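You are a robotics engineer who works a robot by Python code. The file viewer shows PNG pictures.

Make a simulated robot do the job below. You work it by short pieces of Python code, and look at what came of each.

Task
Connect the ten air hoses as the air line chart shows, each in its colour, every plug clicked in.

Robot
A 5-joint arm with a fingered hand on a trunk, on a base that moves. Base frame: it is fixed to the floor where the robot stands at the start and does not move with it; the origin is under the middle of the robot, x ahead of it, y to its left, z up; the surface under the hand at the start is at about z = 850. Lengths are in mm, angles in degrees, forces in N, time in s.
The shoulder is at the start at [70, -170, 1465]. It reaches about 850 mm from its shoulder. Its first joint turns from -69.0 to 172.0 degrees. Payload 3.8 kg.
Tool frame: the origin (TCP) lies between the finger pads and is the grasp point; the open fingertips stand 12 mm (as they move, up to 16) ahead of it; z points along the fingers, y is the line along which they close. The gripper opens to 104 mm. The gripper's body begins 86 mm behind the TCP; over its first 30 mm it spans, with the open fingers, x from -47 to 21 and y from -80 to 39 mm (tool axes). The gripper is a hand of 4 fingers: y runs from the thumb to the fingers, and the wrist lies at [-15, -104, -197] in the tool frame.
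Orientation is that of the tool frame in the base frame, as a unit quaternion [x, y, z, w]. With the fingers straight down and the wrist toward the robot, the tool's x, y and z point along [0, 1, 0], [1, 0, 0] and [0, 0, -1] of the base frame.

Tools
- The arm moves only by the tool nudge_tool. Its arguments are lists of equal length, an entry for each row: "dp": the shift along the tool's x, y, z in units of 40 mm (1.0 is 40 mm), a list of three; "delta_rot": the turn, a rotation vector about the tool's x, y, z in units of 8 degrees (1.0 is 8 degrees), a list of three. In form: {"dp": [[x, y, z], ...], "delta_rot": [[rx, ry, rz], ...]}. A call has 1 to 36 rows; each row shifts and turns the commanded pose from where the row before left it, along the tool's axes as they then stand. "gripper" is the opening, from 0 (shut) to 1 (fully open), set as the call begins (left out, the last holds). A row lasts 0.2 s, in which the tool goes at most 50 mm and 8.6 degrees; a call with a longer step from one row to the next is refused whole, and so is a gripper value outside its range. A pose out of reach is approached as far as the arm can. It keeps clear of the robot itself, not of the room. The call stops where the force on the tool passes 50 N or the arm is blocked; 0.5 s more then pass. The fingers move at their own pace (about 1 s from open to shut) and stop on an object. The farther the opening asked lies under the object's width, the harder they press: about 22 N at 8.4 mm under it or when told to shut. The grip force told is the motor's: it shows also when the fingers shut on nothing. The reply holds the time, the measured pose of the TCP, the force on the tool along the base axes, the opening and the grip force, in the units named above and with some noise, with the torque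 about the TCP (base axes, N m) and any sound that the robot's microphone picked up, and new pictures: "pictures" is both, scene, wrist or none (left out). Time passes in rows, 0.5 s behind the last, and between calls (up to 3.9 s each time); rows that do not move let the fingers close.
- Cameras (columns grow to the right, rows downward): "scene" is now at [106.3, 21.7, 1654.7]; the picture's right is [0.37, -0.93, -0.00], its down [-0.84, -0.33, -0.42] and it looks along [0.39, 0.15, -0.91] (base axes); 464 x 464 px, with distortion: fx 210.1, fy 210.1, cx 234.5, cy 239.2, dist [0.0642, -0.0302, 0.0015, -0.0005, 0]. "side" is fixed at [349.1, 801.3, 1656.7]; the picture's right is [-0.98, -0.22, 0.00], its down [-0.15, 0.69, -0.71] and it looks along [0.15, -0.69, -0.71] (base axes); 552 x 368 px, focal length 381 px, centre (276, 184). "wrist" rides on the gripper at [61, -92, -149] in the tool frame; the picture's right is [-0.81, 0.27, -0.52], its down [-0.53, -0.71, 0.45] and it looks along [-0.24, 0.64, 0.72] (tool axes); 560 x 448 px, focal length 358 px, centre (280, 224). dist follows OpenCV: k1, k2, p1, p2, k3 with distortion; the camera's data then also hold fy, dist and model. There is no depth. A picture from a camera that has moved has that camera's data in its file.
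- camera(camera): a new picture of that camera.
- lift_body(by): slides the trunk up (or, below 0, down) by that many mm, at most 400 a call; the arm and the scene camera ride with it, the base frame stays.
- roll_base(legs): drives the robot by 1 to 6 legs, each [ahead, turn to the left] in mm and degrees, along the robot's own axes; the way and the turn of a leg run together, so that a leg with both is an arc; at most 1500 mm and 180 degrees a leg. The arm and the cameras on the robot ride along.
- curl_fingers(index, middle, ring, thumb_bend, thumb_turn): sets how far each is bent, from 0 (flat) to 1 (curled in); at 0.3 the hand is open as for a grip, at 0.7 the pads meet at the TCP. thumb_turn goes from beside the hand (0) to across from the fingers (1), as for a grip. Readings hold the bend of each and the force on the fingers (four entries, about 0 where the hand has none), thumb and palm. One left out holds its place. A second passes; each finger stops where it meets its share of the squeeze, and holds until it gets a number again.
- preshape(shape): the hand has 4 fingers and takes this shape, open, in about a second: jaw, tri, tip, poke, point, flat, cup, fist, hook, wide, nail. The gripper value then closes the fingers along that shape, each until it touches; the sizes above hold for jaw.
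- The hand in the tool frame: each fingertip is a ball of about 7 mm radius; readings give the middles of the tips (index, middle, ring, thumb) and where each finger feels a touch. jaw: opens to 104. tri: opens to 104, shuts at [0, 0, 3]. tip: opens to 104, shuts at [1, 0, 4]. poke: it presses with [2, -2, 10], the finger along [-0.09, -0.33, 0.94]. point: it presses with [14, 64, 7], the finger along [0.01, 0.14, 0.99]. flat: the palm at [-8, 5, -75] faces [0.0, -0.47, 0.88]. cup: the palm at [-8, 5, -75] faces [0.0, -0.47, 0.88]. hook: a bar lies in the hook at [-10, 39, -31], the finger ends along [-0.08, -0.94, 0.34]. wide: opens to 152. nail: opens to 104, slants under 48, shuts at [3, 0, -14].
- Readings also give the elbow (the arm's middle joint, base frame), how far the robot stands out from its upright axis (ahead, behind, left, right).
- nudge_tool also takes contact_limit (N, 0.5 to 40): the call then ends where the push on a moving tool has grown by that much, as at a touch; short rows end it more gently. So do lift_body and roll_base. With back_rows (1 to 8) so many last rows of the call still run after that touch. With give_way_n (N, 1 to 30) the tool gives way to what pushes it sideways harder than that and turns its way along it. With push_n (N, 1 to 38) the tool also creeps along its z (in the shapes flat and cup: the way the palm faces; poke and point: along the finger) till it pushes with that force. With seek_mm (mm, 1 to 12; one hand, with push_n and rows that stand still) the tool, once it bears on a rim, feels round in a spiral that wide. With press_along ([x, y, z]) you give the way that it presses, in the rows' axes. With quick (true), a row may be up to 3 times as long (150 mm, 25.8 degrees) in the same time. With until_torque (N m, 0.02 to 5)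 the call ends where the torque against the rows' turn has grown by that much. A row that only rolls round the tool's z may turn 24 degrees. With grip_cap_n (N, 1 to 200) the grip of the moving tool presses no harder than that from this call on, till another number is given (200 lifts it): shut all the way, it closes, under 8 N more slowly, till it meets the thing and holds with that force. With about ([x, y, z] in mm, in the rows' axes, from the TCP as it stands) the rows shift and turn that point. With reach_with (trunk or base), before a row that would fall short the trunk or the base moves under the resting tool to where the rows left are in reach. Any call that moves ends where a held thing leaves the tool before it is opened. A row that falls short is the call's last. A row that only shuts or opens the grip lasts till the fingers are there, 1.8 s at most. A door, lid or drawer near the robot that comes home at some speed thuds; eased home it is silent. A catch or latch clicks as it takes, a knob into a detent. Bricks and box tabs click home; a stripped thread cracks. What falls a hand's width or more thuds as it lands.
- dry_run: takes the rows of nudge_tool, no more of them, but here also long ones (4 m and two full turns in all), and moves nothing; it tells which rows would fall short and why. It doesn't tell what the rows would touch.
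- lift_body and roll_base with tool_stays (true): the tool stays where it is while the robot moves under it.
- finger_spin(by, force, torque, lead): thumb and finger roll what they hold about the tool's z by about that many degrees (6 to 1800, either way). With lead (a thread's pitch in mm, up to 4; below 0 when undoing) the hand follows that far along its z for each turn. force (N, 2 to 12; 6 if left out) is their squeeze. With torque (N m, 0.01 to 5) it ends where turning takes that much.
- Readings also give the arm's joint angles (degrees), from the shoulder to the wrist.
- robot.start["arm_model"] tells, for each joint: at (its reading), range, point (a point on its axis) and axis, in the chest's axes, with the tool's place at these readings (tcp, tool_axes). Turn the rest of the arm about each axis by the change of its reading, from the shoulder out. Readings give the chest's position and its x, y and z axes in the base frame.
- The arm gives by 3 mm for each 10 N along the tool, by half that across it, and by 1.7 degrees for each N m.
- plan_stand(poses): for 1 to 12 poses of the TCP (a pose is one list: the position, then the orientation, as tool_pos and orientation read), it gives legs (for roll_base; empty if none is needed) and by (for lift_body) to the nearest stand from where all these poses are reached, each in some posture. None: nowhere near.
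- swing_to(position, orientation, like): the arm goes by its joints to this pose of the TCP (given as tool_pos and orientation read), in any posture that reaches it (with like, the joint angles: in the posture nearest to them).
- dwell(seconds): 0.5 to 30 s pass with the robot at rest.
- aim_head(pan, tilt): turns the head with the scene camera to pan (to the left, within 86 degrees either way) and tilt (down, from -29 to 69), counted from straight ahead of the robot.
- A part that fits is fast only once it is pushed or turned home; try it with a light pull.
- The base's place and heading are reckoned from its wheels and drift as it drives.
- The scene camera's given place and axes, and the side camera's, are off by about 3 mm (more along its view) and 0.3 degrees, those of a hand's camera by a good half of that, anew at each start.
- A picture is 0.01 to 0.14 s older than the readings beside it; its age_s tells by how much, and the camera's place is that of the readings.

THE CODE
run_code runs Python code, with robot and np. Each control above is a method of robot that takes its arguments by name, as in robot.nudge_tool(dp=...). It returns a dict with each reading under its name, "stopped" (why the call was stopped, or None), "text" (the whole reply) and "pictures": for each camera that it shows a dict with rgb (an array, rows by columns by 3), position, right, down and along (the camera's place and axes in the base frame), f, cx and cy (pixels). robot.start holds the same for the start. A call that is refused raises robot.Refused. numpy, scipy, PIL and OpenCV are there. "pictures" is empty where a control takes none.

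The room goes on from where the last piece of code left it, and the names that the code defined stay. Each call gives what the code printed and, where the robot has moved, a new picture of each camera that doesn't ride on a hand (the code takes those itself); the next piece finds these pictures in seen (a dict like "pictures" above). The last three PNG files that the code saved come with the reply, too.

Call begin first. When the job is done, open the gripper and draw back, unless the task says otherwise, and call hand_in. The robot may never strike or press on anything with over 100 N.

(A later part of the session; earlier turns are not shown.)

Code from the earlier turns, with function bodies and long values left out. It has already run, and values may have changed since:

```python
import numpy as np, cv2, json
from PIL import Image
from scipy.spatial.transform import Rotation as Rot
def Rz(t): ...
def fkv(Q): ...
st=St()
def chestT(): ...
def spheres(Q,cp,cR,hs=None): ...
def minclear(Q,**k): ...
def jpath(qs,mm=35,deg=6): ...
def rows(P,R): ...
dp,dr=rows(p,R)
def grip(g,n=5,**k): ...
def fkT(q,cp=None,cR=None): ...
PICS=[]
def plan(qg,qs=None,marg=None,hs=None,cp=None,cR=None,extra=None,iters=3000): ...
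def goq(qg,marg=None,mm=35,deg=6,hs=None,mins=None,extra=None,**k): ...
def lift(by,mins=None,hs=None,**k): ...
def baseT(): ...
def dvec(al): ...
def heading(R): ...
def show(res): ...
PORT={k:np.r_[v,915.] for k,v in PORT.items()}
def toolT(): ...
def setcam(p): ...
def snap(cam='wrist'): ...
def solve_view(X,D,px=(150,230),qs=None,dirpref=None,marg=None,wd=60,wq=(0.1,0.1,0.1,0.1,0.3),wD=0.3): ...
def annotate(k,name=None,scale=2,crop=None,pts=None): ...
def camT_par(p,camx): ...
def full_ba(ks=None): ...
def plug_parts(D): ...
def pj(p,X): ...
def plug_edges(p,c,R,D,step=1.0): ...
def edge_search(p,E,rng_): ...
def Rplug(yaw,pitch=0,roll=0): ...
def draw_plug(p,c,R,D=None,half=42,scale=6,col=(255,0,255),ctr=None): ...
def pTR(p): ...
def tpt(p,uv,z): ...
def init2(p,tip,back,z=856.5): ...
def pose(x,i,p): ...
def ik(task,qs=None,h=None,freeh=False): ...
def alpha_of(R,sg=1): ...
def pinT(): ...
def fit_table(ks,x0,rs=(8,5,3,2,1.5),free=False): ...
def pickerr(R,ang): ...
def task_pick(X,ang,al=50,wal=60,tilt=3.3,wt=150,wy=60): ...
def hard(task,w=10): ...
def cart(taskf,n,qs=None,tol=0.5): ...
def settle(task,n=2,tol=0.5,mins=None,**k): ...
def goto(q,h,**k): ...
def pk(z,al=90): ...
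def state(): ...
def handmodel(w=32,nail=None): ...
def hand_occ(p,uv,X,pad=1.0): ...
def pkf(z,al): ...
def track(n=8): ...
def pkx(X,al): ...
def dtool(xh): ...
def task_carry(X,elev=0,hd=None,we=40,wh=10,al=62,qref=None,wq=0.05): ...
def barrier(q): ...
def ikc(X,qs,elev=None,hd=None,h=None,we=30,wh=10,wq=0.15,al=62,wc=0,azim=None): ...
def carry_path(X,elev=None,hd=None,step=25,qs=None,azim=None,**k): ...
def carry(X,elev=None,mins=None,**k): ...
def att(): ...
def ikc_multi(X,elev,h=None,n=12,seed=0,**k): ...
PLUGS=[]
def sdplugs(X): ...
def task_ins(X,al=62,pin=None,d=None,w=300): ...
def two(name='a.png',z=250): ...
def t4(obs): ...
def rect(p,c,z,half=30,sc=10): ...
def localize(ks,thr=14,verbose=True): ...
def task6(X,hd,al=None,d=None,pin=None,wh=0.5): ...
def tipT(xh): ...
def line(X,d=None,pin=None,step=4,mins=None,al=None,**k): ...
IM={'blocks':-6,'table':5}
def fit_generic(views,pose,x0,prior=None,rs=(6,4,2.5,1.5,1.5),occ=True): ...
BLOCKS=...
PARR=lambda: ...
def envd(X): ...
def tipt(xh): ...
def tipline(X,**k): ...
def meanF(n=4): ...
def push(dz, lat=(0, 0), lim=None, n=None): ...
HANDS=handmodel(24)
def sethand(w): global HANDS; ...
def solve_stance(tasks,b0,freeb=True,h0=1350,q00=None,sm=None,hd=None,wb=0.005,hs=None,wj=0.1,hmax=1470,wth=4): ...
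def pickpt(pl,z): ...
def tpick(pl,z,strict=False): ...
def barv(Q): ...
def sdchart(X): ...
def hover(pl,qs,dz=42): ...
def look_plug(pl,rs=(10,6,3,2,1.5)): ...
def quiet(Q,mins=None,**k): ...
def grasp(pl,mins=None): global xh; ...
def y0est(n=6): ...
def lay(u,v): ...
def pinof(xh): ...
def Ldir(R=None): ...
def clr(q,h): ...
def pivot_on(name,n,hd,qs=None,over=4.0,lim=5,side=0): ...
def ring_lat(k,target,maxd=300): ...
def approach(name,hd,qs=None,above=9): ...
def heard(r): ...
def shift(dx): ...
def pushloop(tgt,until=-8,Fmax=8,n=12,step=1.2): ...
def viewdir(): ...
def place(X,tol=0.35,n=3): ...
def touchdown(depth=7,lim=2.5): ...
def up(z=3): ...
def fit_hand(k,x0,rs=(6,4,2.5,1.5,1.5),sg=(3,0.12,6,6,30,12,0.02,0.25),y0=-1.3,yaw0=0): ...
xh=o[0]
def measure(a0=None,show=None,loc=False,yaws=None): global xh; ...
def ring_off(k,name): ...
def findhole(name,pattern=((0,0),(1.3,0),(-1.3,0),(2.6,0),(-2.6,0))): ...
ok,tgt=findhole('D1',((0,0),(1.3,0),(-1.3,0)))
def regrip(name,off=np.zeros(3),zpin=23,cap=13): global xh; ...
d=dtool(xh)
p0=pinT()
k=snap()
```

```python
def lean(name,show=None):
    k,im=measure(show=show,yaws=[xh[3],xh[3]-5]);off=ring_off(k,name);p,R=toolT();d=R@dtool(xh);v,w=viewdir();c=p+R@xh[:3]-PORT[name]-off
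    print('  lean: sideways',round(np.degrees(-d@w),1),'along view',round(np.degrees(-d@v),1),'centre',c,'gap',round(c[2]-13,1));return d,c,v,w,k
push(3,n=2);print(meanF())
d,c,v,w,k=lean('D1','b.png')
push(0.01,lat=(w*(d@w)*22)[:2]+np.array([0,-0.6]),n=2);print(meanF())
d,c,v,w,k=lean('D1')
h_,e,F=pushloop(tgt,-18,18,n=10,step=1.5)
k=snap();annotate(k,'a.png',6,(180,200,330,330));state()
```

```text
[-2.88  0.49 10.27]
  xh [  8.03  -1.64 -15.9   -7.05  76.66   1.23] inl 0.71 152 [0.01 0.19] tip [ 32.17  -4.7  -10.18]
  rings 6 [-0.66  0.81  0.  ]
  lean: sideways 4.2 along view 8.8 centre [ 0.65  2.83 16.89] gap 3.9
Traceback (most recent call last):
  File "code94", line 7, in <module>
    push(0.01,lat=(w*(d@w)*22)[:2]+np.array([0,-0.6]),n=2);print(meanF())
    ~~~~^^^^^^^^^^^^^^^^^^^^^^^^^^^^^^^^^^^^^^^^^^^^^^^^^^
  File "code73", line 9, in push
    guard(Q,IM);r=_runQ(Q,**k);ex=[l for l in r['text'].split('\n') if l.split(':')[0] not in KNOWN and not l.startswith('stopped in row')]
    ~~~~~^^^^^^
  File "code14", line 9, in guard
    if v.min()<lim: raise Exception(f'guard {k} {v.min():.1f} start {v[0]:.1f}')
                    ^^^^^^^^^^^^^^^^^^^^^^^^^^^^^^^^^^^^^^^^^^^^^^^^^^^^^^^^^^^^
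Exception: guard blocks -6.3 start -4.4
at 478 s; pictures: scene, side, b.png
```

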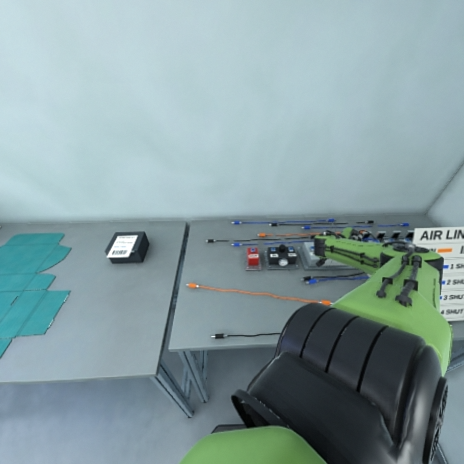

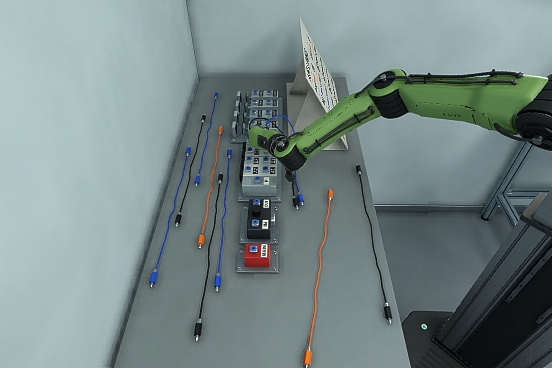

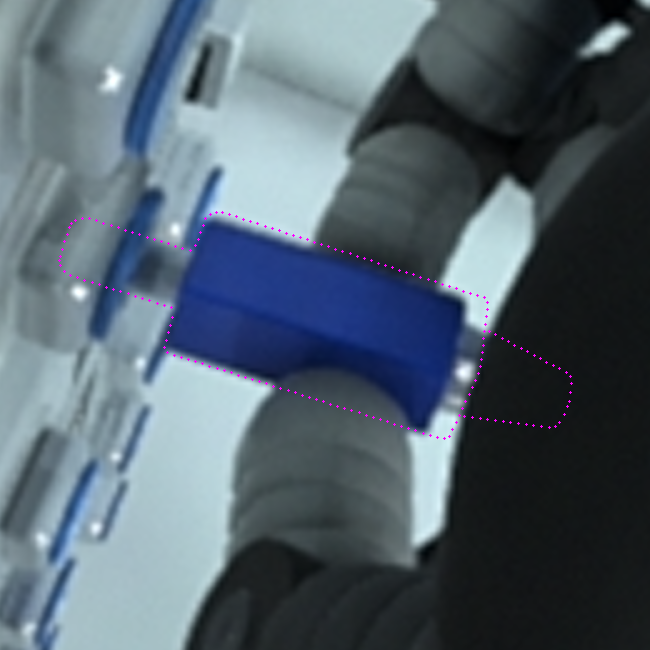

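```python
import inspect
names=[k for k,v in globals().items() if callable(v) and getattr(v,'__module__',None) in (None,'__main__',globals().get('__name__')) and inspect.isfunction(v)]
print(st.q, st.cp, toolT()[0], xh, tgt)
```

```text
save (p, name, scale=2, crop=None)
camR (p)
Kmat (p)
ray (p, uv)
proj (p, X)
onz (p, uv, z)
tri (obs)
sc (x, y)
sd (x, y)
rodr (a, t)
fk (q, full=False)
Rz (t)
toT (X)
toW (X)
fkv (Q)
upd (r)
o2t (X)
t2o (X)
chestT ()
spheres (Q, cp, cR, hs=None)
sdbox (X, lo, hi)
sdtri (X, T)
sdchart (X)
envd (X)
clear (Q, cp=None, cR=None, hs=None)
minclear (Q, **k)
jpath (qs, mm=35, deg=6)
rows (P, R)
brief (r=None)
runQ (Q, mins=None, hs=None, **k)
moderr ()
grip (g, n=5, **k)
fkT (q, cp=None, cR=None)
solve_view (X, D, px=(150, 230), qs=None, dirpref=None, marg=None, wd=60, wq=(0.1, 0.1, 0.1, 0.1, 0.3), wD=0.3)
plan (qg, qs=None, marg=None, hs=None, cp=None, cR=None, extra=None, iters=3000)
goq (qg, marg=None, mm=35, deg=6, hs=None, mins=None, extra=None, **k)
snap (cam='wrist')
ringmask (im)
find_rings (p)
px (k, x, y, s=2.5, z=865)
c4 (k, x, y, z)
t4 (obs)
guard (Q, mins=None, hs=None)
_runQ (Q, **k)
lift (by, mins=None, hs=None, **k)
overlay (p, name=None, scale=3, crop=None, hs=None)
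look_at (Xo)
toolgrid (p, plane, val, sc=5)
handmodel (w=32, nail=None)
chest_of (b, h)
baseT ()
baseclear (b, h=1465)
dvec (al)
task_ins (X, al=62, pin=None, d=None, w=300)
task_pick (X, ang, al=50, wal=60, tilt=3.3, wt=150, wy=60)
heading (R)
solve_stance (tasks, b0, freeb=True, h0=1350, q00=None, sm=None, hd=None, wb=0.005, hs=None, wj=0.1, hmax=1470, wth=4)
show (res)
wrist_solve (Q3, d, Dc)
baseclear_v (B, H)
eval_st (Q, TH_, X, pin=array([0. , 0. , 3.5]), hs=None)
sample_ins (X, al, n=150000, seed=0, d=None, pin=array([0. , 0. , 3.5]))
rep (o, g, n=6, key=None)
sample_pick (X, ang, al=50, n=40000)
match (p, TR=None, Tt=None, thr=14)
ba_f (x)
line2 (p, uv)
ba2 (src)
logposes ()
legs_path (b, legs, n=25)
legs_clear (legs, b=None, q=None, h=None, hs=None)
wrap (a)
plan_base (bg, hs=None, q=None, h=None, b=None, m=40)
drive (legs, hs=None, m=30, **k)
bestpose (r=None)
toolT ()
mp (X)
pickmap (b, al=50)
setcam (p)
addpic (r, cam='wrist')
annotate (k, name=None, scale=2, crop=None, pts=None)
getobs (k, thr=14)
camT_par (p, camx)
full_ba (ks=None)
plug_parts (D)
pj (p, X)
plug_edges (p, c, R, D, step=1.0)
edge_search (p, E, rng_)
hand_occ (p, uv, X, pad=1.0)
fit_generic (views, pose, x0, prior=None, rs=(6, 4, 2.5, 1.5, 1.5), occ=True)
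Rplug (yaw, pitch=0, roll=0)
draw_plug (p, c, R, D=None, half=42, scale=6, col=(255, 0, 255), ctr=None)
pTR (p)
tpt (p, uv, z)
init2 (p, tip, back, z=856.5)
pose (x, i, p)
ik (task, qs=None, h=None, freeh=False)
alpha_of (R, sg=1)
cart (taskf, n, qs=None, tol=0.5)
pinT ()
fit_table (ks, x0, rs=(8, 5, 3, 2, 1.5), free=False)
settle (task, n=2, tol=0.5, mins=None, **k)
tk (p, R)
pk (z, al=90)
pickerr (R, ang)
hard (task, w=10)
goto (q, h, **k)
state ()
fit_hand (k, x0, rs=(6, 4, 2.5, 1.5, 1.5), sg=(3, 0.12, 6, 6, 30, 12, 0.02, 0.25), y0=-1.3, yaw0=0)
pkf (z, al)
track (n=8)
pkx (X, al)
dtool (xh)
task_carry (X, elev=0, hd=None, we=40, wh=10, al=62, qref=None, wq=0.05)
carry (X, elev=None, mins=None, **k)
barrier (q)
ikc (X, qs, elev=None, hd=None, h=None, we=30, wh=10, wq=0.15, al=62, wc=0, azim=None)
carry_path (X, elev=None, hd=None, step=25, qs=None, azim=None, **k)
att ()
ikc_multi (X, elev, h=None, n=12, seed=0, **k)
sdplugs (X)
two (name='a.png', z=250)
rect (p, c, z, half=30, sc=10)
localize (ks, thr=14, verbose=True)
task6 (X, hd, al=None, d=None, pin=None, wh=0.5)
tipT (xh)
line (X, d=None, pin=None, step=4, mins=None, al=None, **k)
PARR ()
tipt (xh)
tipline (X, **k)
meanF (n=4)
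push (dz, lat=(0, 0), lim=None, n=None)
sethand (w)
pickpt (pl, z)
tpick (pl, z, strict=False)
barv (Q)
hover (pl, qs, dz=42)
look_plug (pl, rs=(10, 6, 3, 2, 1.5))
quiet (Q, mins=None, **k)
grasp (pl, mins=None)
y0est (n=6)
lay (u, v)
pinof (xh)
Ldir (R=None)
clr (q, h)
measure (a0=None, show=None, loc=False, yaws=None)
pivot_on (name, n, hd, qs=None, over=4.0, lim=5, side=0)
ring_lat (k, target, maxd=300)
approach (name, hd, qs=None, above=9)
heard (r)
shift (dx)
viewdir ()
place (X, tol=0.35, n=3)
touchdown (depth=7, lim=2.5)
up (z=3)
ring_off (k, name)
findhole (name, pattern=((0, 0), (1.3, 0), (-1.3, 0), (2.6, 0), (-2.6, 0)))
regrip (name, off=array([0., 0., 0.]), zpin=23, cap=13)
lean (name, show=None)
[-27.8  68.5  64.6 -71.   41.7] [-169.5  226.3 1293.5] [ 544.54 -231.07  928.84] [  8.03  -1.64 -15.9   -7.05  76.66   1.23] [ 544.89 -217.41  909.47]
at 478 s; pictures: none, as the robot has not moved
```

```python
cp,cR=chestT();S,rad=spheres(st.q[None],cp,cR);d=envd(S)['blocks'][0]-rad
for i in np.argsort(d)[:5]: print(i,HANDS[i] if i<len(HANDS) else None,S[0,i],d[i].round(1))
print(heading(toolT()[1]),Ldir(),meanF(3));state()
k=snap();annotate(k,'a.png',2)
d,c,v,w,k=lean('D1',show='b.png');print(v,w)
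```

```text
2 [  5.   43.  -35.    9.5] [ 593.23 -204.87  934.68] -4.4
1 [  3.  25. -20.   8.] [ 572.74 -216.14  932.15] 8.2
8 [-11.   25.  -33.    9.5] [ 574.54 -208.51  949.57] 10.0
0 [  2.7  12.  -13.    7.5] [ 558.69 -220.35  930.47] 13.4
4 [  2.  -12.  -14.5   8.5] [ 535.35 -214.76  932.12] 13.7
-62.527548245407175 [0.18 0.98 0.  ] [-3.02  0.67 10.08]
  pin [ 547.18 -217.23  930.87] F [-3.1, 0.7, 10.7] [-3.09, 0.06, 10.08] w 8.8 ff 15.4 [15.1, 0.0, 0.0, 0.0, 15.3, 0.0] tips [[4.0, 9.5, -13.9], [2.7, -14.0, -15.2]] touch [[4.1, 6.0, -15.8], None, None, [2.9, -7.7, -15.9]] h 1293.5
  xh [  8.33  -2.06 -15.93  -9.24  80.11   3.31] inl 0.7 159 [ 0.02 -0.25] tip [ 32.64  -6.07 -11.69]
  rings 6 [-0.51  0.77  0.  ]
  lean: sideways 4.3 along view 12.8 centre [ 0.12  3.1  16.59] gap 3.6
[ 0.35 -0.94  0.  ] [0.94 0.35 0.  ]
at 479 s; pictures: scene, side, a.png, b.png
```

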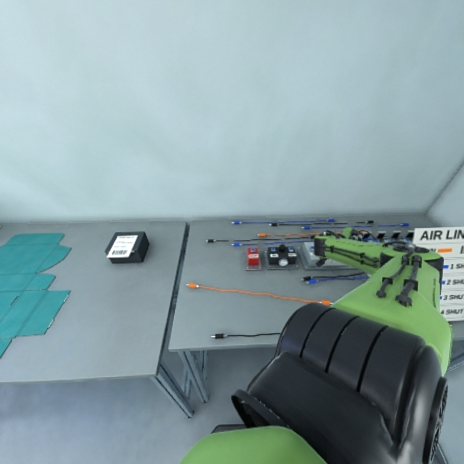

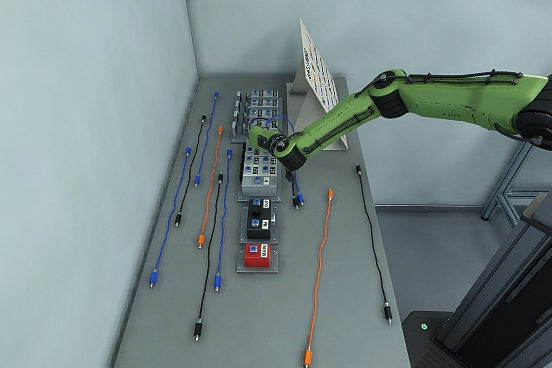

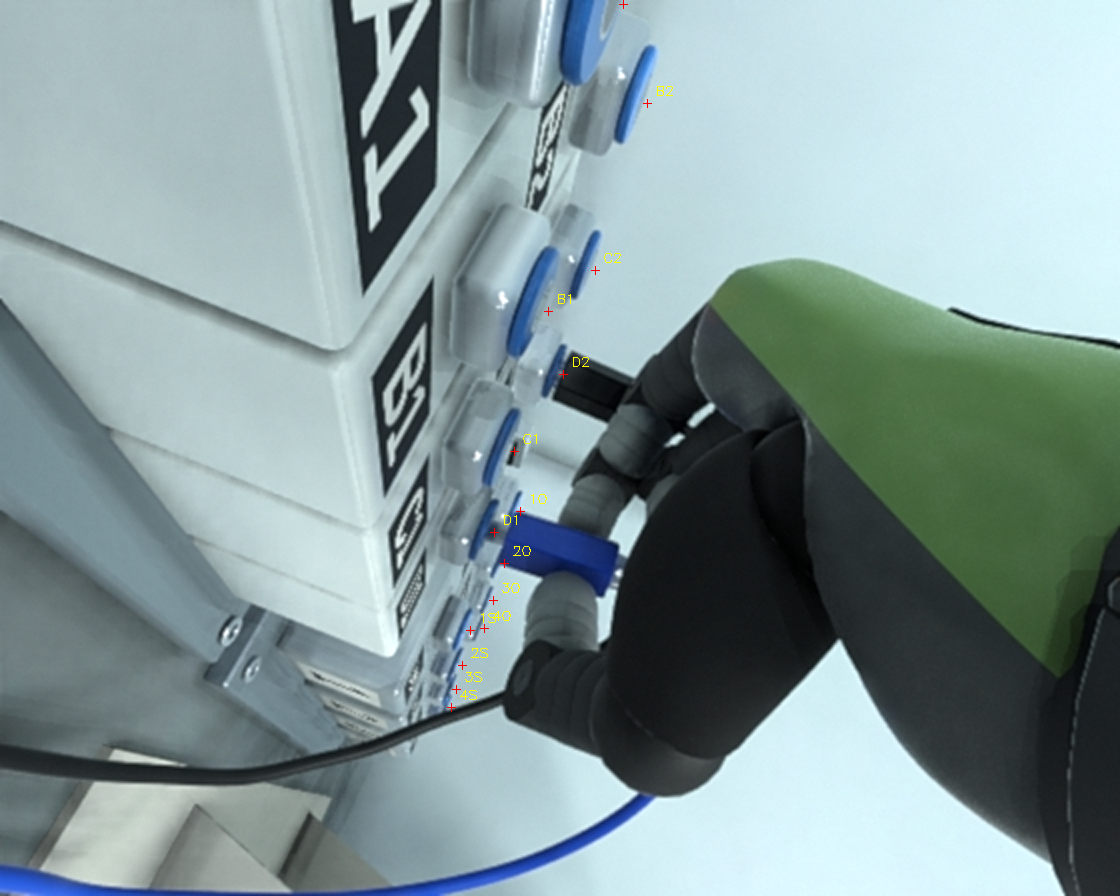

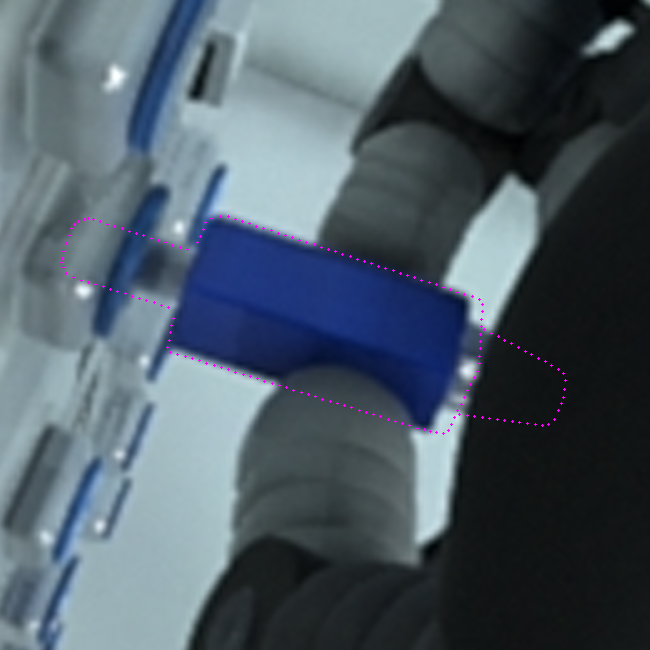

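```python
GP=np.array([3.3,-0.9,-15.5])
def relQ(dx,dhd=0,pt=None,n=1,wz=1.0):
    pt=GP if pt is None else pt;p,R=fkT(st.q);p0=p+R@pt;dx=np.array(dx,float)
    def tf(s):
        Rt=Rz(np.radians(dhd*s))@R
        return lambda p,R_:np.r_[p+R_@pt-p0-dx*s,100*Rot.from_matrix(R_@Rt.T).as_rotvec()*[1,1,wz]]
    Q=cart(tf,n);return Q,np.degrees(tf(1)(*fkT(Q[-1]))[3:]/100/[1,1,wz])
for dh in(0,5,10,15):
    Q,e=relQ([-1.5,0,1.5],dh,n=4);print(dh,e,Q[-1],minclear(Q[-1]))
Q,e=relQ([0,0,-8],0,n=4);print(e)
```

```text
0 [-0.41 -0.14 -0.06] [-28.46  68.75  65.17 -71.62  42.34] {'table': 52, 'chart': 82, 'back': 248, 'right': 510, 'blocks': -4}
5 [-0.78 -0.38 -0.03] [-35.91  71.48  68.66 -68.82  47.85] {'table': 50, 'chart': 80, 'back': 252, 'right': 511, 'blocks': 0}
10 [-0.64 -0.41  0.06] [-44.32  75.05  71.65 -65.56  54.82] {'table': 51, 'chart': 79, 'back': 253, 'right': 512, 'blocks': 5}
15 [-0.14 -0.11  0.03] [-54.32  79.89  74.01 -62.13  63.98] {'table': 52, 'chart': 79, 'back': 255, 'right': 512, 'blocks': 9}
[1.22 0.43 0.16]
at 479 s; pictures: none, as the robot has not moved
```

```python
def rel(dx,dhd=0,n=1,pt=None,**k):
    Q,e=relQ(dx,dhd,pt,n);return quiet(Q,IM,**k)
def gpT(): p,R=toolT();return p+R@GP
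print(gpT());rel([-1.2,0.2,1.8]);print(meanF(3),gpT())
for i in range(3):
    rel([0,0,0],4.7,n=4);print(meanF(3),gpT(),heading(toolT()[1]),st.r['finger forces'],st.r['width'])
d,c,v,w,k=lean('D1',show='b.png');print(v,w)
```

```text
[ 546.62 -215.42  930.67]
[-1.68  0.39  5.52] [ 545.38 -216.02  933.19]
[-1.86 -0.17  6.46] [ 545.05 -217.21  932.87] -58.506564483569356 [12.7, 0.1, 0.1, 0.1, 14.8, 0.0] 8.9
[-1.08 -1.01  5.58] [ 544.41 -217.99  932.04] -53.62732680791496 [12.1, 0.0, 0.0, 0.0, 13.0, 0.1] 8.2
[ 0.14 -1.34  5.84] [ 544.67 -218.48  930.88] -49.27456483798237 [12.4, 0.0, 0.0, 0.1, 11.6, 0.1] 7.8
  xh [  9.37  -1.19 -18.89  -5.24  78.15  -0.68] inl 0.69 176 [-0.01  0.09] tip [ 33.73  -3.48 -13.77]
  rings 8 [-0.7  0.3  0. ]
  lean: sideways 2.2 along view 8.8 centre [-1.28  3.4  16.57] gap 3.6
[ 0.58 -0.82  0.  ] [0.82 0.58 0.  ]
at 487 s; pictures: scene, side, b.png
```

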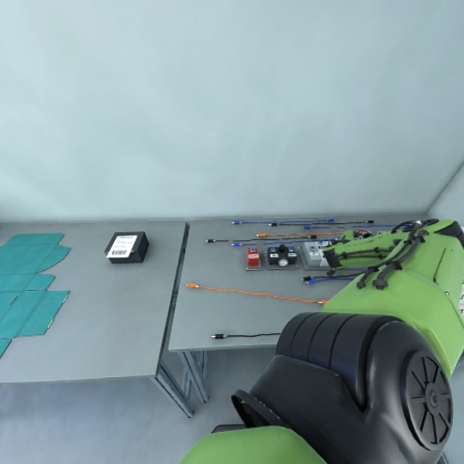

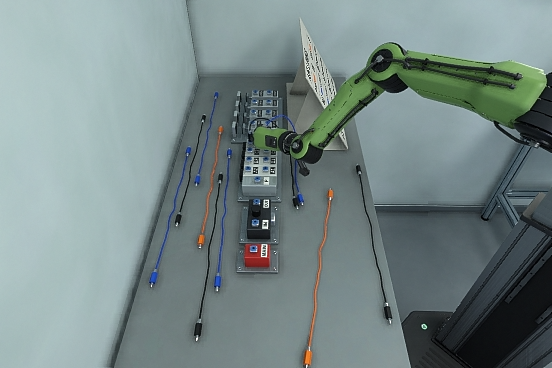

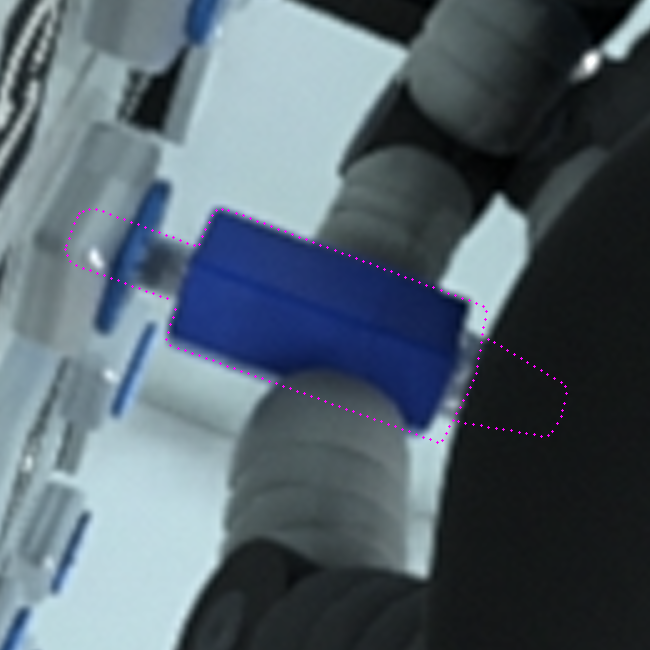

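```python
def pushin(Fmax=15,n=10,step=1.2,zmin=921):
    F=meanF(3)
    for i in range(n):
        lat=np.clip(F[:2]*0.3,-.8,.8)*(np.abs(F[:2])>0.4)
        r=rel(np.r_[lat,-step]);h_=heard(r);F=meanF(3);h_=h_ or heard(st.r);g=gpT();t=st.r['touch'];print('  ',g,F,st.r['finger forces'][0::4],st.r['width'],t[0] and t[0][2],h_)
        if h_ or F[2]>Fmax or g[2]<zmin or st.r['finger forces'][0]<2: break
    return h_
h_=pushin(14,n=7)
d,c,v,w,k=lean('D1',show='b.png')
```

```text
[ 545.12 -218.3   929.98] [ 0.24 -1.    7.64] [12.8, 12.3] 7.9 -15.6 
   [ 545.56 -217.87  929.62] [ 1.22 -1.83  9.  ] [12.2, 10.7] 7.6 -16.0 
   [ 545.23 -218.99  928.68] [ 1.48 -1.41  9.54] [11.8, 10.0] 7.0 -17.5 
   [ 546.66 -220.76  927.71] [ 1.91 -3.57 10.84] [15.6, 11.4] 7.0 -17.7 
   [ 546.55 -220.53  925.58] [ 1.57 -3.72 11.04] [12.2, 12.7] 5.8 -16.5 
   [ 546.47 -221.38  924.96] [ 1.37 -2.84  9.59] [13.2, 13.2] 5.5 -17.1 snap
  xh [ 10.6   -1.43 -20.29  -3.9   75.32  -5.28] inl 0.76 168 [0.02 0.14] tip [ 34.73  -3.13 -13.97]
  rings 5 [-0.66  0.47  0.  ]
  lean: sideways 2.3 along view 7.2 centre [-0.    1.79 10.13] gap -2.9
at 496 s; pictures: scene, side, b.png
```

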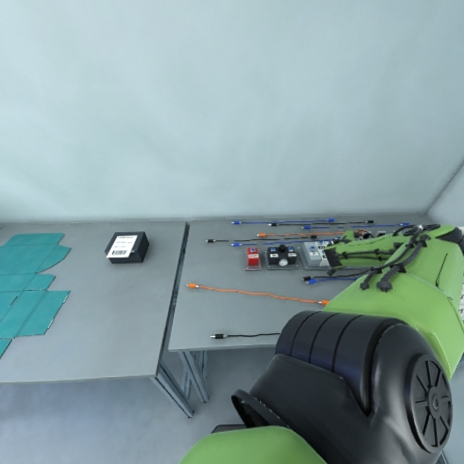

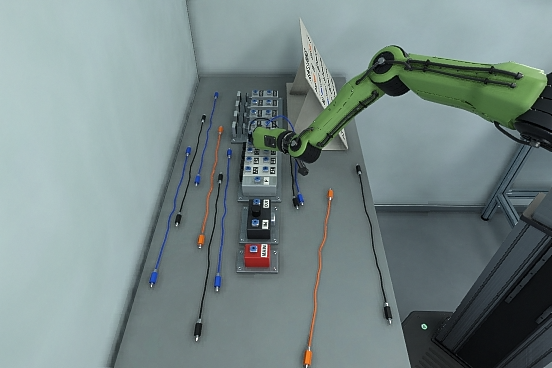

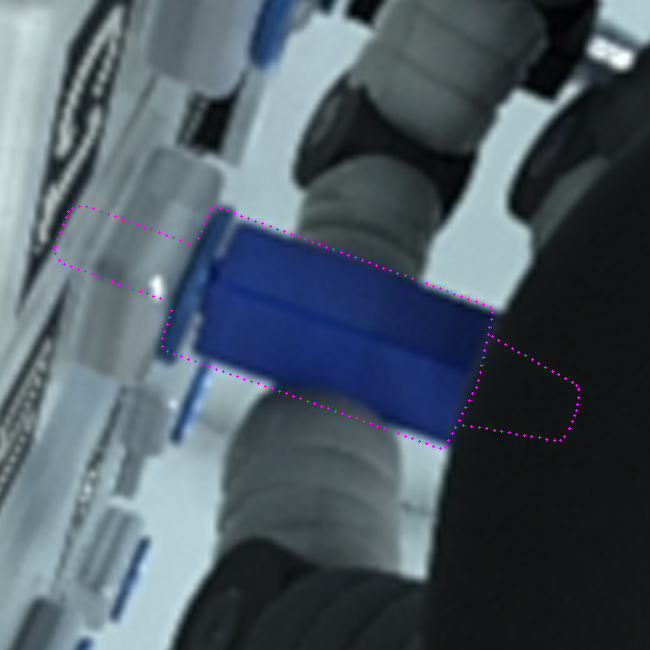

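```python
def pulltest():
    z0=gpT()[2]
    for i in range(7):
        F=meanF(3)
        if F[2]<-2.8: break
        rel([0,0,1.5 if F[2]>2 else 1.0])
    print('  pull',F,'rose',round(gpT()[2]-z0,1),st.r['finger forces'][0::4],st.r['width']);return F[2]<-2.5
def leave(name,w=0.26):
    grip(w,5);sethand(104*w)
    rel([0,0,6],n=2);L=Ldir();rel(L*28+[0,0,3],n=5);lift(30,mins=IM)
    if name not in PLUGS: PLUGS.append(name)
    st.used.add(name);print('  left',meanF(3))
ok=pulltest()
leave('D1');k=snap();annotate(k,'a.png',2)
```

```text
pull [-1.36 -2.01 -1.51] rose 6.4 [10.2, 11.4] 3.9
  left [ 0.18  0.14 -0.34]
at 510 s; pictures: scene, side, a.png
```

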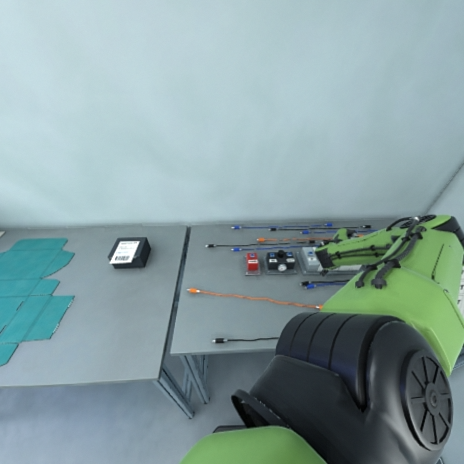

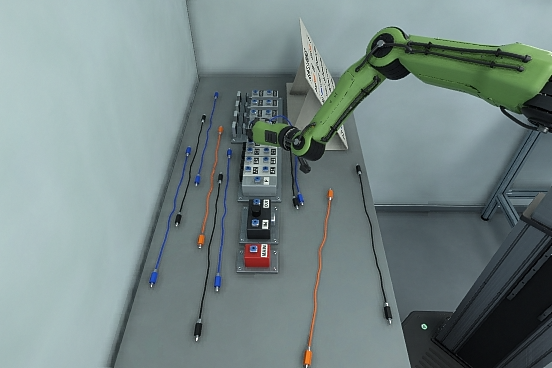

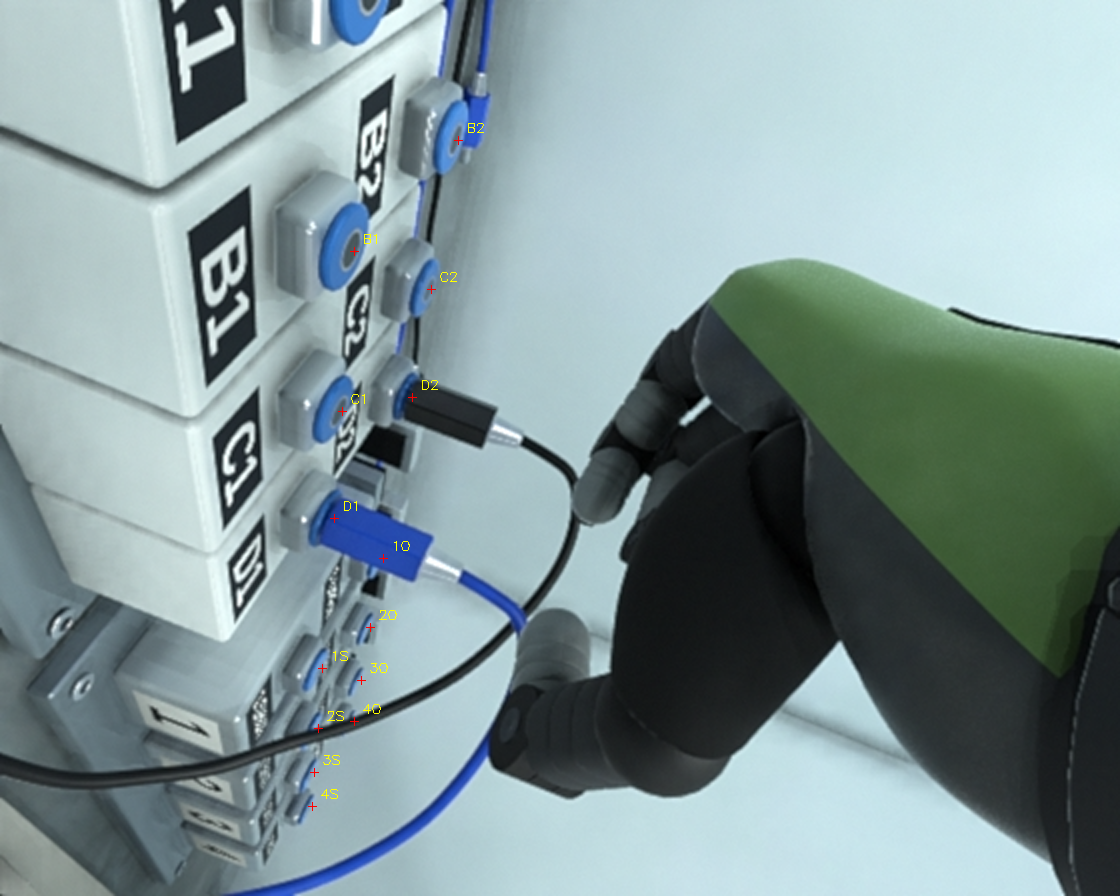

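```python
lift(90)
q,e,n=solve_view([462,20,856],260,px=(150,230),dirpref=[0.3,-0.2,-1],wd=100);print(q,e,n,minclear(q))
goq(q);k=snap();annotate(k,'a.png',2)
```

```text
[-32.31  58.88  98.3  -74.79  64.82] [40.85  1.36  6.23] [ 0.51 -0.51 -0.69] {'table': 89, 'chart': 239, 'back': 317, 'right': 609, 'blocks': 50}
at 515 s; pictures: scene, side, a.png
```

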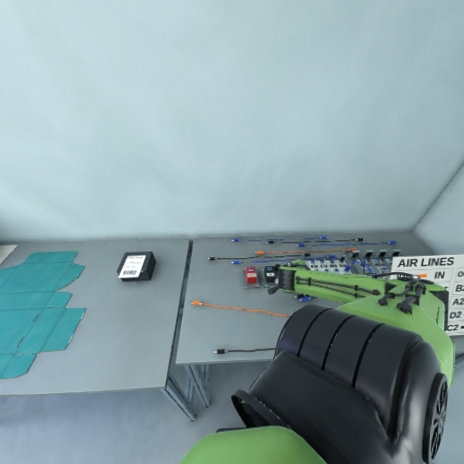

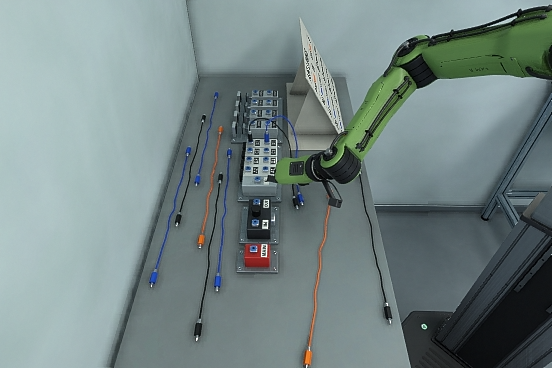

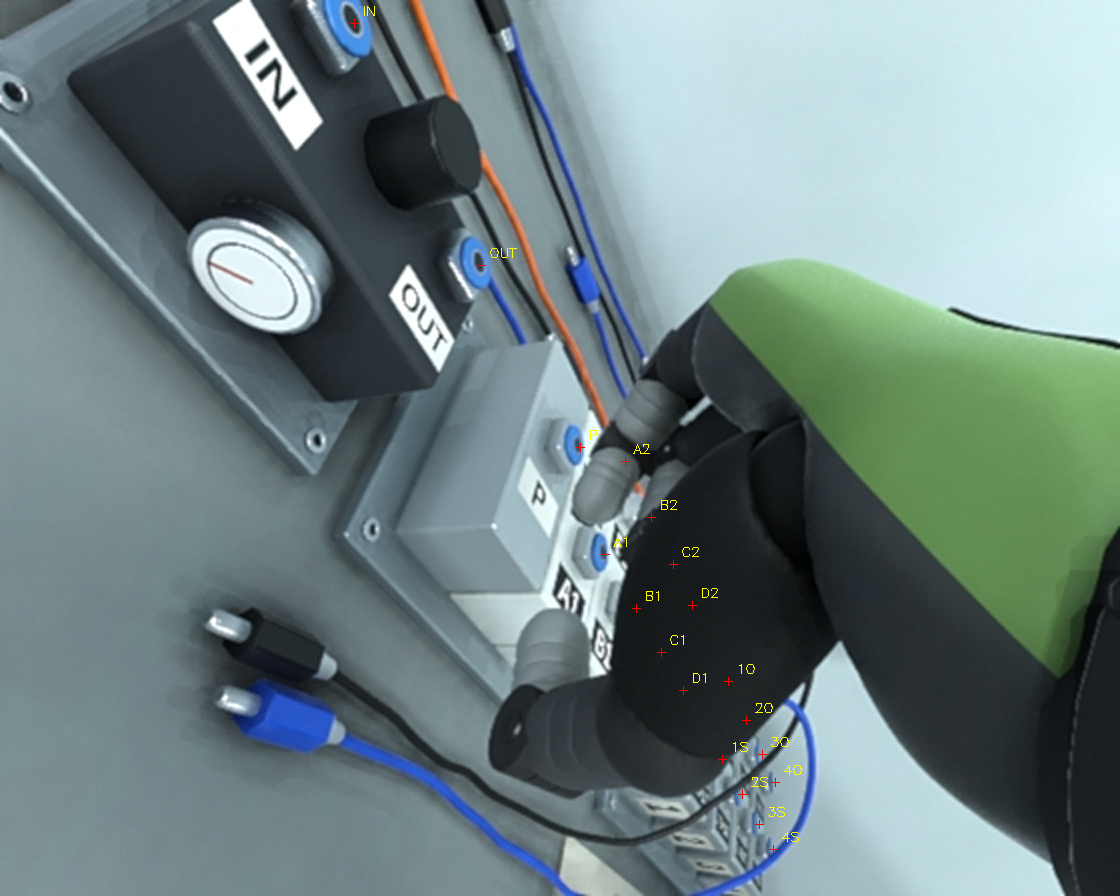

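```python
localize([k]);p=PICS[k]
ims=[]
for nm,a,b in(('k',(207,620),(335,672)),('b',(216,697),(345,737))):
    x0=init2(p,np.array(a)/2,np.array(b)/2);x,info,im=fit_table([k],x0,rs=(5,3,2,1.5));print(nm,x0,x,info['inl']);ims.append(im)
    globals()['pl_'+nm]=x[:3]
Image.fromarray(np.hstack(ims)).save('a.png');print(BLOCKS,baseT())
for pt in[(400,720),(470,780),(560,825),(620,840),(400,765),(480,830),(560,890)]: print(pt,tpt(p,np.array(pt)/2,852))
```

```text
localize n 2 shift [-0.85 -0.92  0.25  0.78] rms 0.02 dz -0.21
k [np.float64(458.6896310920886), np.float64(-8.190635760462852), np.float64(101.67945386518895)] [458.84  -7.62 100.38 856.25  -0.14   0.35] 0.49
b [np.float64(444.79083004604337), np.float64(-23.117427788242665), np.float64(101.42833773229478)] [445.11 -21.84 100.76 856.28  -0.09  -0.32] 0.8
[([517, -525, 850], [616, -290, 900]), ([616, -525, 850], [686, -290, 903]), ([515, -239, 850], [636, -27, 900]), ([521, 22, 850], [583, 123, 900]), ([506, 55, 850], [523, 90, 897]), ([551, 58, 850], [579, 86, 930]), ([521, 168, 850], [583, 208, 900]), ([497, -550, 850], [700, -270, 859]), ([497, -255, 850], [645, 235, 859]), ([480, 600, 850], [720, 830, 940])] [-115.41  254.36   44.21]
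(400, 720) [467.04 -76.68 852.  ]
(470, 780) [ 466.21 -133.43  852.  ]
(560, 825) [ 477.35 -228.19  852.  ]
(620, 840) [ 495.42 -317.17  852.  ]
(400, 765) [454.62 -85.48 852.  ]
(480, 830) [ 452.73 -151.76  852.  ]
(560, 890) [ 452.01 -243.48  852.  ]
at 515 s; pictures: a.png
```

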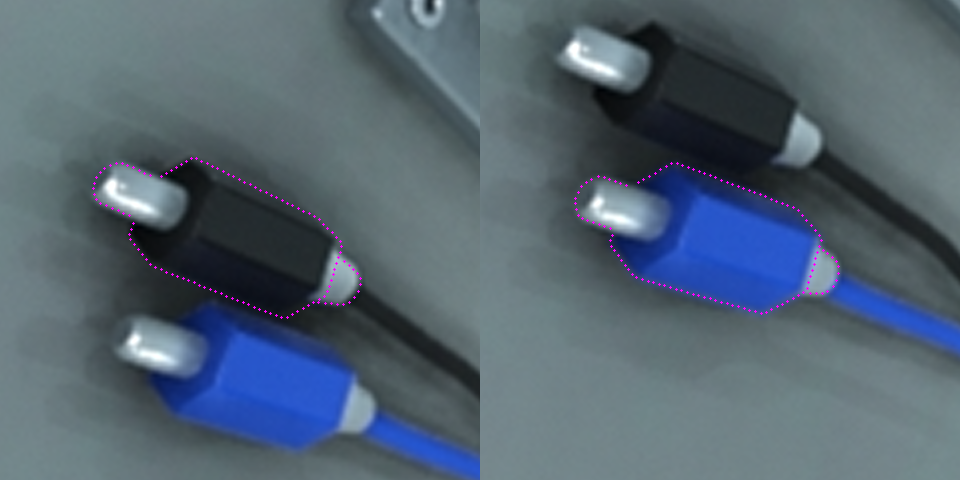

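```python
BACK=1.0
sethand(10);xh0=np.array([3.6,-1.3,-13.6,-2,71,0])
def tins(n,z=-12,x=None): x=xh0 if x is None else x;return task_ins(PORT[n]+[0,0,z],d=dtool(x),pin=tipt(x))
for n in('3S','3O'):
  for hd in(-150,-135,-120,-105):
    res=solve_stance([tins(n)],(150,-10,31),True,1430,[[5,43,25,-100,60]],hd=[hd],sm={'blocks':5});print(n,hd,end=' ');show(res)
res=solve_stance([tpick(pl_b,857)],baseT(),False,1400,[[10,20,80,-50,0]]);show(res)
res=solve_stance([tpick(pl_b,857)],(150,-10,31),False,1400,[[10,20,80,-50,0]]);show(res)
res=solve_stance([tpick(pl_b,857)],(150,-10,31),'turn',1400,[[10,20,80,-50,0]]);show(res)
```

```text
3S -150 base [187.09  51.98  30.33] cost 2.0 [ 35.   451.98  34.99 308.56 385.  ]
    q [  13.   47.   20. -108.   56.] h 1382 err 0.0 hd -148 [39, 42, 78, 242, 6]
3S -135 base [184.19  52.73  31.67] cost 4.9 [ 35.   452.73  34.99 311.35 385.  ]
    q [   9.   46.   22. -105.   56.] h 1395 err 0.6 hd -144 [40, 37, 85, 244, 4]
3S -120 base [183.44  52.93  32.02] cost 26.0 [ 35.   452.93  34.99 312.08 385.  ]
    q [   9.   46.   22. -105.   56.] h 1398 err 1.3 hd -143 [40, 37, 86, 244, 4]
3S -105 base [182.73  53.11  32.34] cost 65.9 [ 35.   453.11  34.99 312.78 385.  ]
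    q [   8.   46.   23. -104.   56.] h 1400 err 2.1 hd -142 [40, 37, 87, 244, 3]
3O -150 base [172.62  55.95  37.06] cost 3.1 [ 34.99 455.95  34.97 323.42 385.  ]
    q [  16.   56.   13. -108.   48.] h 1310 err 0.1 hd -147 [39, 53, 30, 243, 6]
3O -135 base [172.    56.13  37.34] cost 0.9 [ 35.   456.13  34.99 324.1  385.  ]
    q [   7.   51.   24. -103.   51.] h 1366 err 0.0 hd -134 [39, 48, 54, 248, 6]
3O -120 base [161.18  35.34  42.49] cost 0.1 [ 58.03 435.34  35.   320.13 385.  ]
    q [ -2.  46.  28. -95.  55.] h 1417 err 0.1 hd -120 [39, 39, 88, 255, 5]
3O -105 base [162.82  48.7   41.7 ] cost 10.6 [ 44.79 448.7   35.   327.65 385.  ]
    q [ -3.  47.  29. -94.  54.] h 1411 err 0.6 hd -120 [39, 39, 88, 255, 4]
base [-115.41  254.36   44.21] cost 0.0 [ 69.11 654.36 308.06 632.2  385.  ]
    q [-45.  57.  74.  -7.  83.] h 1418 err 0.0 hd 11 [-1, 132, 355, 585, 12]
base [150. -10.  31.] cost 63.5 [104.66 390.    70.63 286.65 385.  ]
    q [-37.   2. 102. -28.  16.] h 1470 err 11.3 hd 30 [-2, 84, 349, 458, 12]
base [150.   -10.    16.62] cost 19.8 [104.66 390.   102.02 255.01 385.  ]
    q [-32.  -8. 101. -32.  -4.] h 1470 err 6.3 hd 21 [-2, 108, 352, 520, 12]
at 515 s; pictures: none, as the robot has not moved
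```

```python
sethand(25)
for th in(32,37):
  b0=np.array([184,52.7,32.]) if th==32 else np.array([172,56,37.]);d=np.array([np.cos(np.radians(th)),np.sin(np.radians(th)),0])
  for s in(0,60,120,180):
    for pl in([405,-30,112],[459,-8,100]):
        res=solve_stance([tpick(pl,857)],b0-s*d,False,1440,[[-30,10,90,-30,20]],hmax=1485);o=res[1][0];print(th,s,pl,o['q'].round(),round(o['h']),round(o['err'],1),round(o['hd']),o['cl'])
```

```text
32 0 [405, -30, 112] [-49.   6. 100. -13.  13.] 1485 5.4 31 {'table': -2, 'chart': 94, 'back': 388, 'right': 472, 'blocks': 43}
32 0 [459, -8, 100] [-42.   8.  99. -20.  23.] 1485 11.5 30 {'table': -2, 'chart': 91, 'back': 335, 'right': 481, 'blocks': 0}
32 60 [405, -30, 112] [-42.   6. 100. -21.  13.] 1485 4.7 30 {'table': -2, 'chart': 96, 'back': 388, 'right': 460, 'blocks': 43}
32 60 [459, -8, 100] [-34.   7.  98. -27.  22.] 1485 10.6 28 {'table': -2, 'chart': 92, 'back': 336, 'right': 474, 'blocks': -1}
32 120 [405, -30, 112] [-42.  11. 138. -60.  19.] 1308 3.6 28 {'table': -2, 'chart': 88, 'back': 389, 'right': 403, 'blocks': 43}
32 120 [459, -8, 100] [-29.  13. 138. -72.  28.] 1283 7.9 23 {'table': -2, 'chart': 64, 'back': 337, 'right': 429, 'blocks': -1}
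32 180 [405, -30, 112] [-28.   9. 138. -73.  16.] 1283 2.0 25 {'table': -2, 'chart': 89, 'back': 390, 'right': 418, 'blocks': 43}
32 180 [459, -8, 100] [-14.  11. 138. -88.  25.] 1238 6.3 21 {'table': -2, 'chart': 49, 'back': 338, 'right': 454, 'blocks': -1}
37 0 [405, -30, 112] [-50.  10.  98. -11.  21.] 1485 8.4 36 {'table': -2, 'chart': 84, 'back': 386, 'right': 454, 'blocks': 41}
37 0 [459, -8, 100] [-44.  13.  98. -17.  31.] 1485 14.1 34 {'table': -2, 'chart': 79, 'back': 333, 'right': 462, 'blocks': 0}
37 60 [405, -30, 112] [-43.  10.  99. -20.  20.] 1485 7.1 34 {'table': -2, 'chart': 88, 'back': 386, 'right': 440, 'blocks': 42}
37 60 [459, -8, 100] [-36.  12.  97. -25.  30.] 1485 12.6 31 {'table': -2, 'chart': 81, 'back': 334, 'right': 454, 'blocks': -1}
37 120 [405, -30, 112] [-35.   9.  98. -27.  19.] 1485 6.1 32 {'table': -2, 'chart': 92, 'back': 387, 'right': 432, 'blocks': 42}
37 120 [459, -8, 100] [-32.  20. 138. -71.  39.] 1285 8.4 24 {'table': -2, 'chart': 44, 'back': 336, 'right': 392, 'blocks': -1}
37 180 [405, -30, 112] [-31.  15. 138. -72.  26.] 1286 2.9 27 {'table': -2, 'chart': 77, 'back': 389, 'right': 381, 'blocks': 43}
37 180 [459, -8, 100] [-17.  17. 138. -86.  34.] 1247 5.9 20 {'table': -1, 'chart': 35, 'back': 338, 'right': 420, 'blocks': -1}
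at 515 s; pictures: none, as the robot has not moved
```

```python
b0=np.array([184,52.7,32.]);d=np.array([np.cos(np.radians(32)),np.sin(np.radians(32)),0])
for s in(0,80,160,240):
    for pl in([405,-30,112],[440,-8,100],[440,30,90]):
      best=None
      for th,q0 in((10,[-20,10,90,-30,10]),(32,[-20,10,110,-60,20]),(-10,[0,10,90,-30,0])):
        b=b0-s*d;b[2]=th
        res=solve_stance([tpick(pl,857)],b,'turn',1400,[q0],hmax=1480,wth=1)
        if best is None or res[2]<best[2]: best=res
      o=best[1][0];print(s,pl,best[0].round(),round(best[2],1),o['q'].round(),round(o['h']),round(o['err'],1),round(o['hd']),list(o['cl'].values()))
```

```text
0 [405, -30, 112] [184.  53.  16.] 1623.1 [  0.  -8. 135. -36. -57.] 1137 54.3 89 [3, 18, 241, 391, 29]
0 [440, -8, 100] [184.  53.  16.] 1267.6 [-13.  -5. 138. -48. -20.] 1120 48.2 64 [10, 20, 247, 403, 2]
0 [440, 30, 90] [184.  53.  23.] 1678.0 [-15.  -8. 138. -48. -16.] 1120 57.8 71 [8, 32, 213, 433, -5]
80 [405, -30, 112] [116.  10.  24.] 814.8 [-16.   2. 138. -59.  -8.] 1120 39.7 51 [2, 28, 258, 452, 21]
80 [440, -8, 100] [116.  10.   6.] 0.0 [-22. 109. 125. -68. 106.] 1169 0.0 10 [-2, 147, 357, 520, 13]
80 [440, 30, 90] [116.  10.  45.] 125.4 [ -55.   29.  113. -108.   57.] 1300 15.7 26 [-2, 147, 234, 614, 11]
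160 [405, -30, 112] [ 48. -32.  36.] 0.1 [-46.  32. 111. -96.  36.] 1301 0.2 22 [-2, 113, 286, 546, 43]
160 [440, -8, 100] [ 48. -32.  10.] 0.0 [ -1.  94. 113. -53.  84.] 1175 0.0 10 [-2, 147, 357, 484, 13]
160 [440, 30, 90] [ 48. -32.  17.] 0.0 [  4. 103. 112. -40. 107.] 1170 0.0 0 [-2, 195, 356, 499, 12]
240 [405, -30, 112] [-20. -74.  43.] 0.0 [-45.  13. 115. -81.  33.] 1238 0.0 22 [-1, 113, 316, 524, 43]
240 [440, -8, 100] [-20. -74.  12.] 0.0 [  1.  84.  99. -38.  76.] 1167 0.0 10 [-2, 147, 357, 445, 13]
240 [440, 30, 90] [-20. -74.  15.] 0.0 [  6.  94.  96. -25.  95.] 1153 0.0 0 [-2, 203, 356, 452, 12]
at 515 s; pictures: none, as the robot has not moved
```

```python
grip(0.24,3);sethand(25)
a=np.radians(pl_b[2]);xd=np.array([np.cos(a),np.sin(a)]);yd=np.array([np.sin(a),-np.cos(a)])
BACK=0.0
pd=np.r_[pl_b[:2]+(10-19.5)*yd-6*xd,pl_b[2]]
q,h=hover(pd,[-45,57,74,-7,83],dz=45)
k=snap();x,info,im=fit_table([k],pl_b,rs=(8,5,3,2,1.5));print(x,info['inl']);annotate(k,'a.png',2);state()
```

```text
final [-64.    -6.95  55.23 -49.79  36.39] 1427 {'al': np.float64(108.3), 'tilt': np.float64(-0.3), 'yaw': np.float64(-16.3)} {'table': -1, 'chart': 173, 'back': 358, 'right': 673, 'blocks': 12}
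t 518.0 stop None | T [ 490.66  -49.44 1007.29] q [-35.7  63.   94.6 -73.1  72.3] h 1471.5 F [0.5, 0.5, 1.1] w 25.1 ff 0.2 
   >> ["out of reach, approached as far as the arm can: row 2 (row 2: the arm can't take that pose from this posture; short by 25.0 mm and 2.0 degrees)"]
Traceback (most recent call last):
  File "code78", line 9, in hover
    goto(q,h+dz,marg={'table':25,'blocks':20});return q,h
    ~~~~^^^^^^^^^^^^^^^^^^^^^^^^^^^^^^^^^^^^^^
  File "code45", line 5, in goto
    goq(q,**k)
    ~~~^^^^^^^
  File "code15", line 45, in goq
    return runQ(jpath(plan(qg,marg=marg,hs=hs,extra=extra),mm,deg),mins=mins,hs=hs,**k)
  File "code14", line 15, in runQ
    if 'contact_limit' not in k: raise Exception('move stopped')
                                 ^^^^^^^^^^^^^^^^^^^^^^^^^^^^^^^
Exception: move stopped
at 518 s; pictures: scene, side
```

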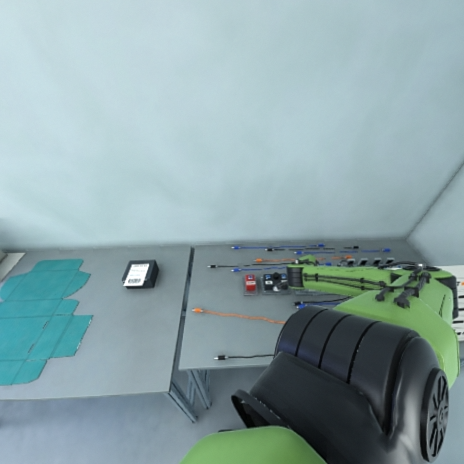

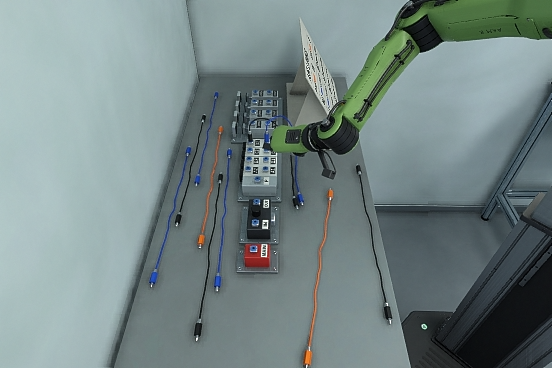

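```python
def pickpose(pl,seeds,h0=1400):
    best=None
    for q0 in seeds:
        res=solve_stance([tpick(pl,857)],baseT(),False,h0,[q0],hmax=1440,sm={'blocks':0,'table':-9})
        if best is None or res[2]<best[2]-0.05: best=res
    o=best[1][0];return o
def hover(pl,qs,h0=1400,dz=42,go=True):
    o=pickpose(pl,[qs],h0);q,h=o['q'],o['h'];pe=pickerr(fkT(q)[1],pl[2]);print('final',q,round(h),{k:round(float(v),1) for k,v in pe.items()},o['cl'],'err',round(o['err'],1))
    if o['err']>3.5: raise Exception('poor pick pose')
    if go: goto(q,h+dz,marg={'table':25,'blocks':20})
    return q,h
q,h=hover(pd,[-45,57,74,-7,83],1418,go=False)
P=plan(q,marg={'table':25,'blocks':20});print(np.array(P))
Q=jpath(P,35,6);p_,R_,_=fkv(Q);dp,dr=rows(p_,R_);print(len(dp));print(robot.dry_run(dp=dp[:36],delta_rot=dr[:36])['text'])
```

```text
final [-64.    -7.13  56.66 -51.14  36.41] 1425 {'al': 108.4, 'tilt': -0.3, 'yaw': -16.5} {'table': -1, 'chart': 175, 'back': 358, 'right': 675, 'blocks': 12} err 23.8
Traceback (most recent call last):
  File "code112", line 12, in <module>
    q,h=hover(pd,[-45,57,74,-7,83],1418,go=False)
        ~~~~~^^^^^^^^^^^^^^^^^^^^^^^^^^^^^^^^^^^^
  File "code112", line 9, in hover
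    if o['err']>3.5: raise Exception('poor pick pose')
                     ^^^^^^^^^^^^^^^^^^^^^^^^^^^^^^^^^
Exception: poor pick pose
at 518 s; pictures: none, as the robot has not moved
```

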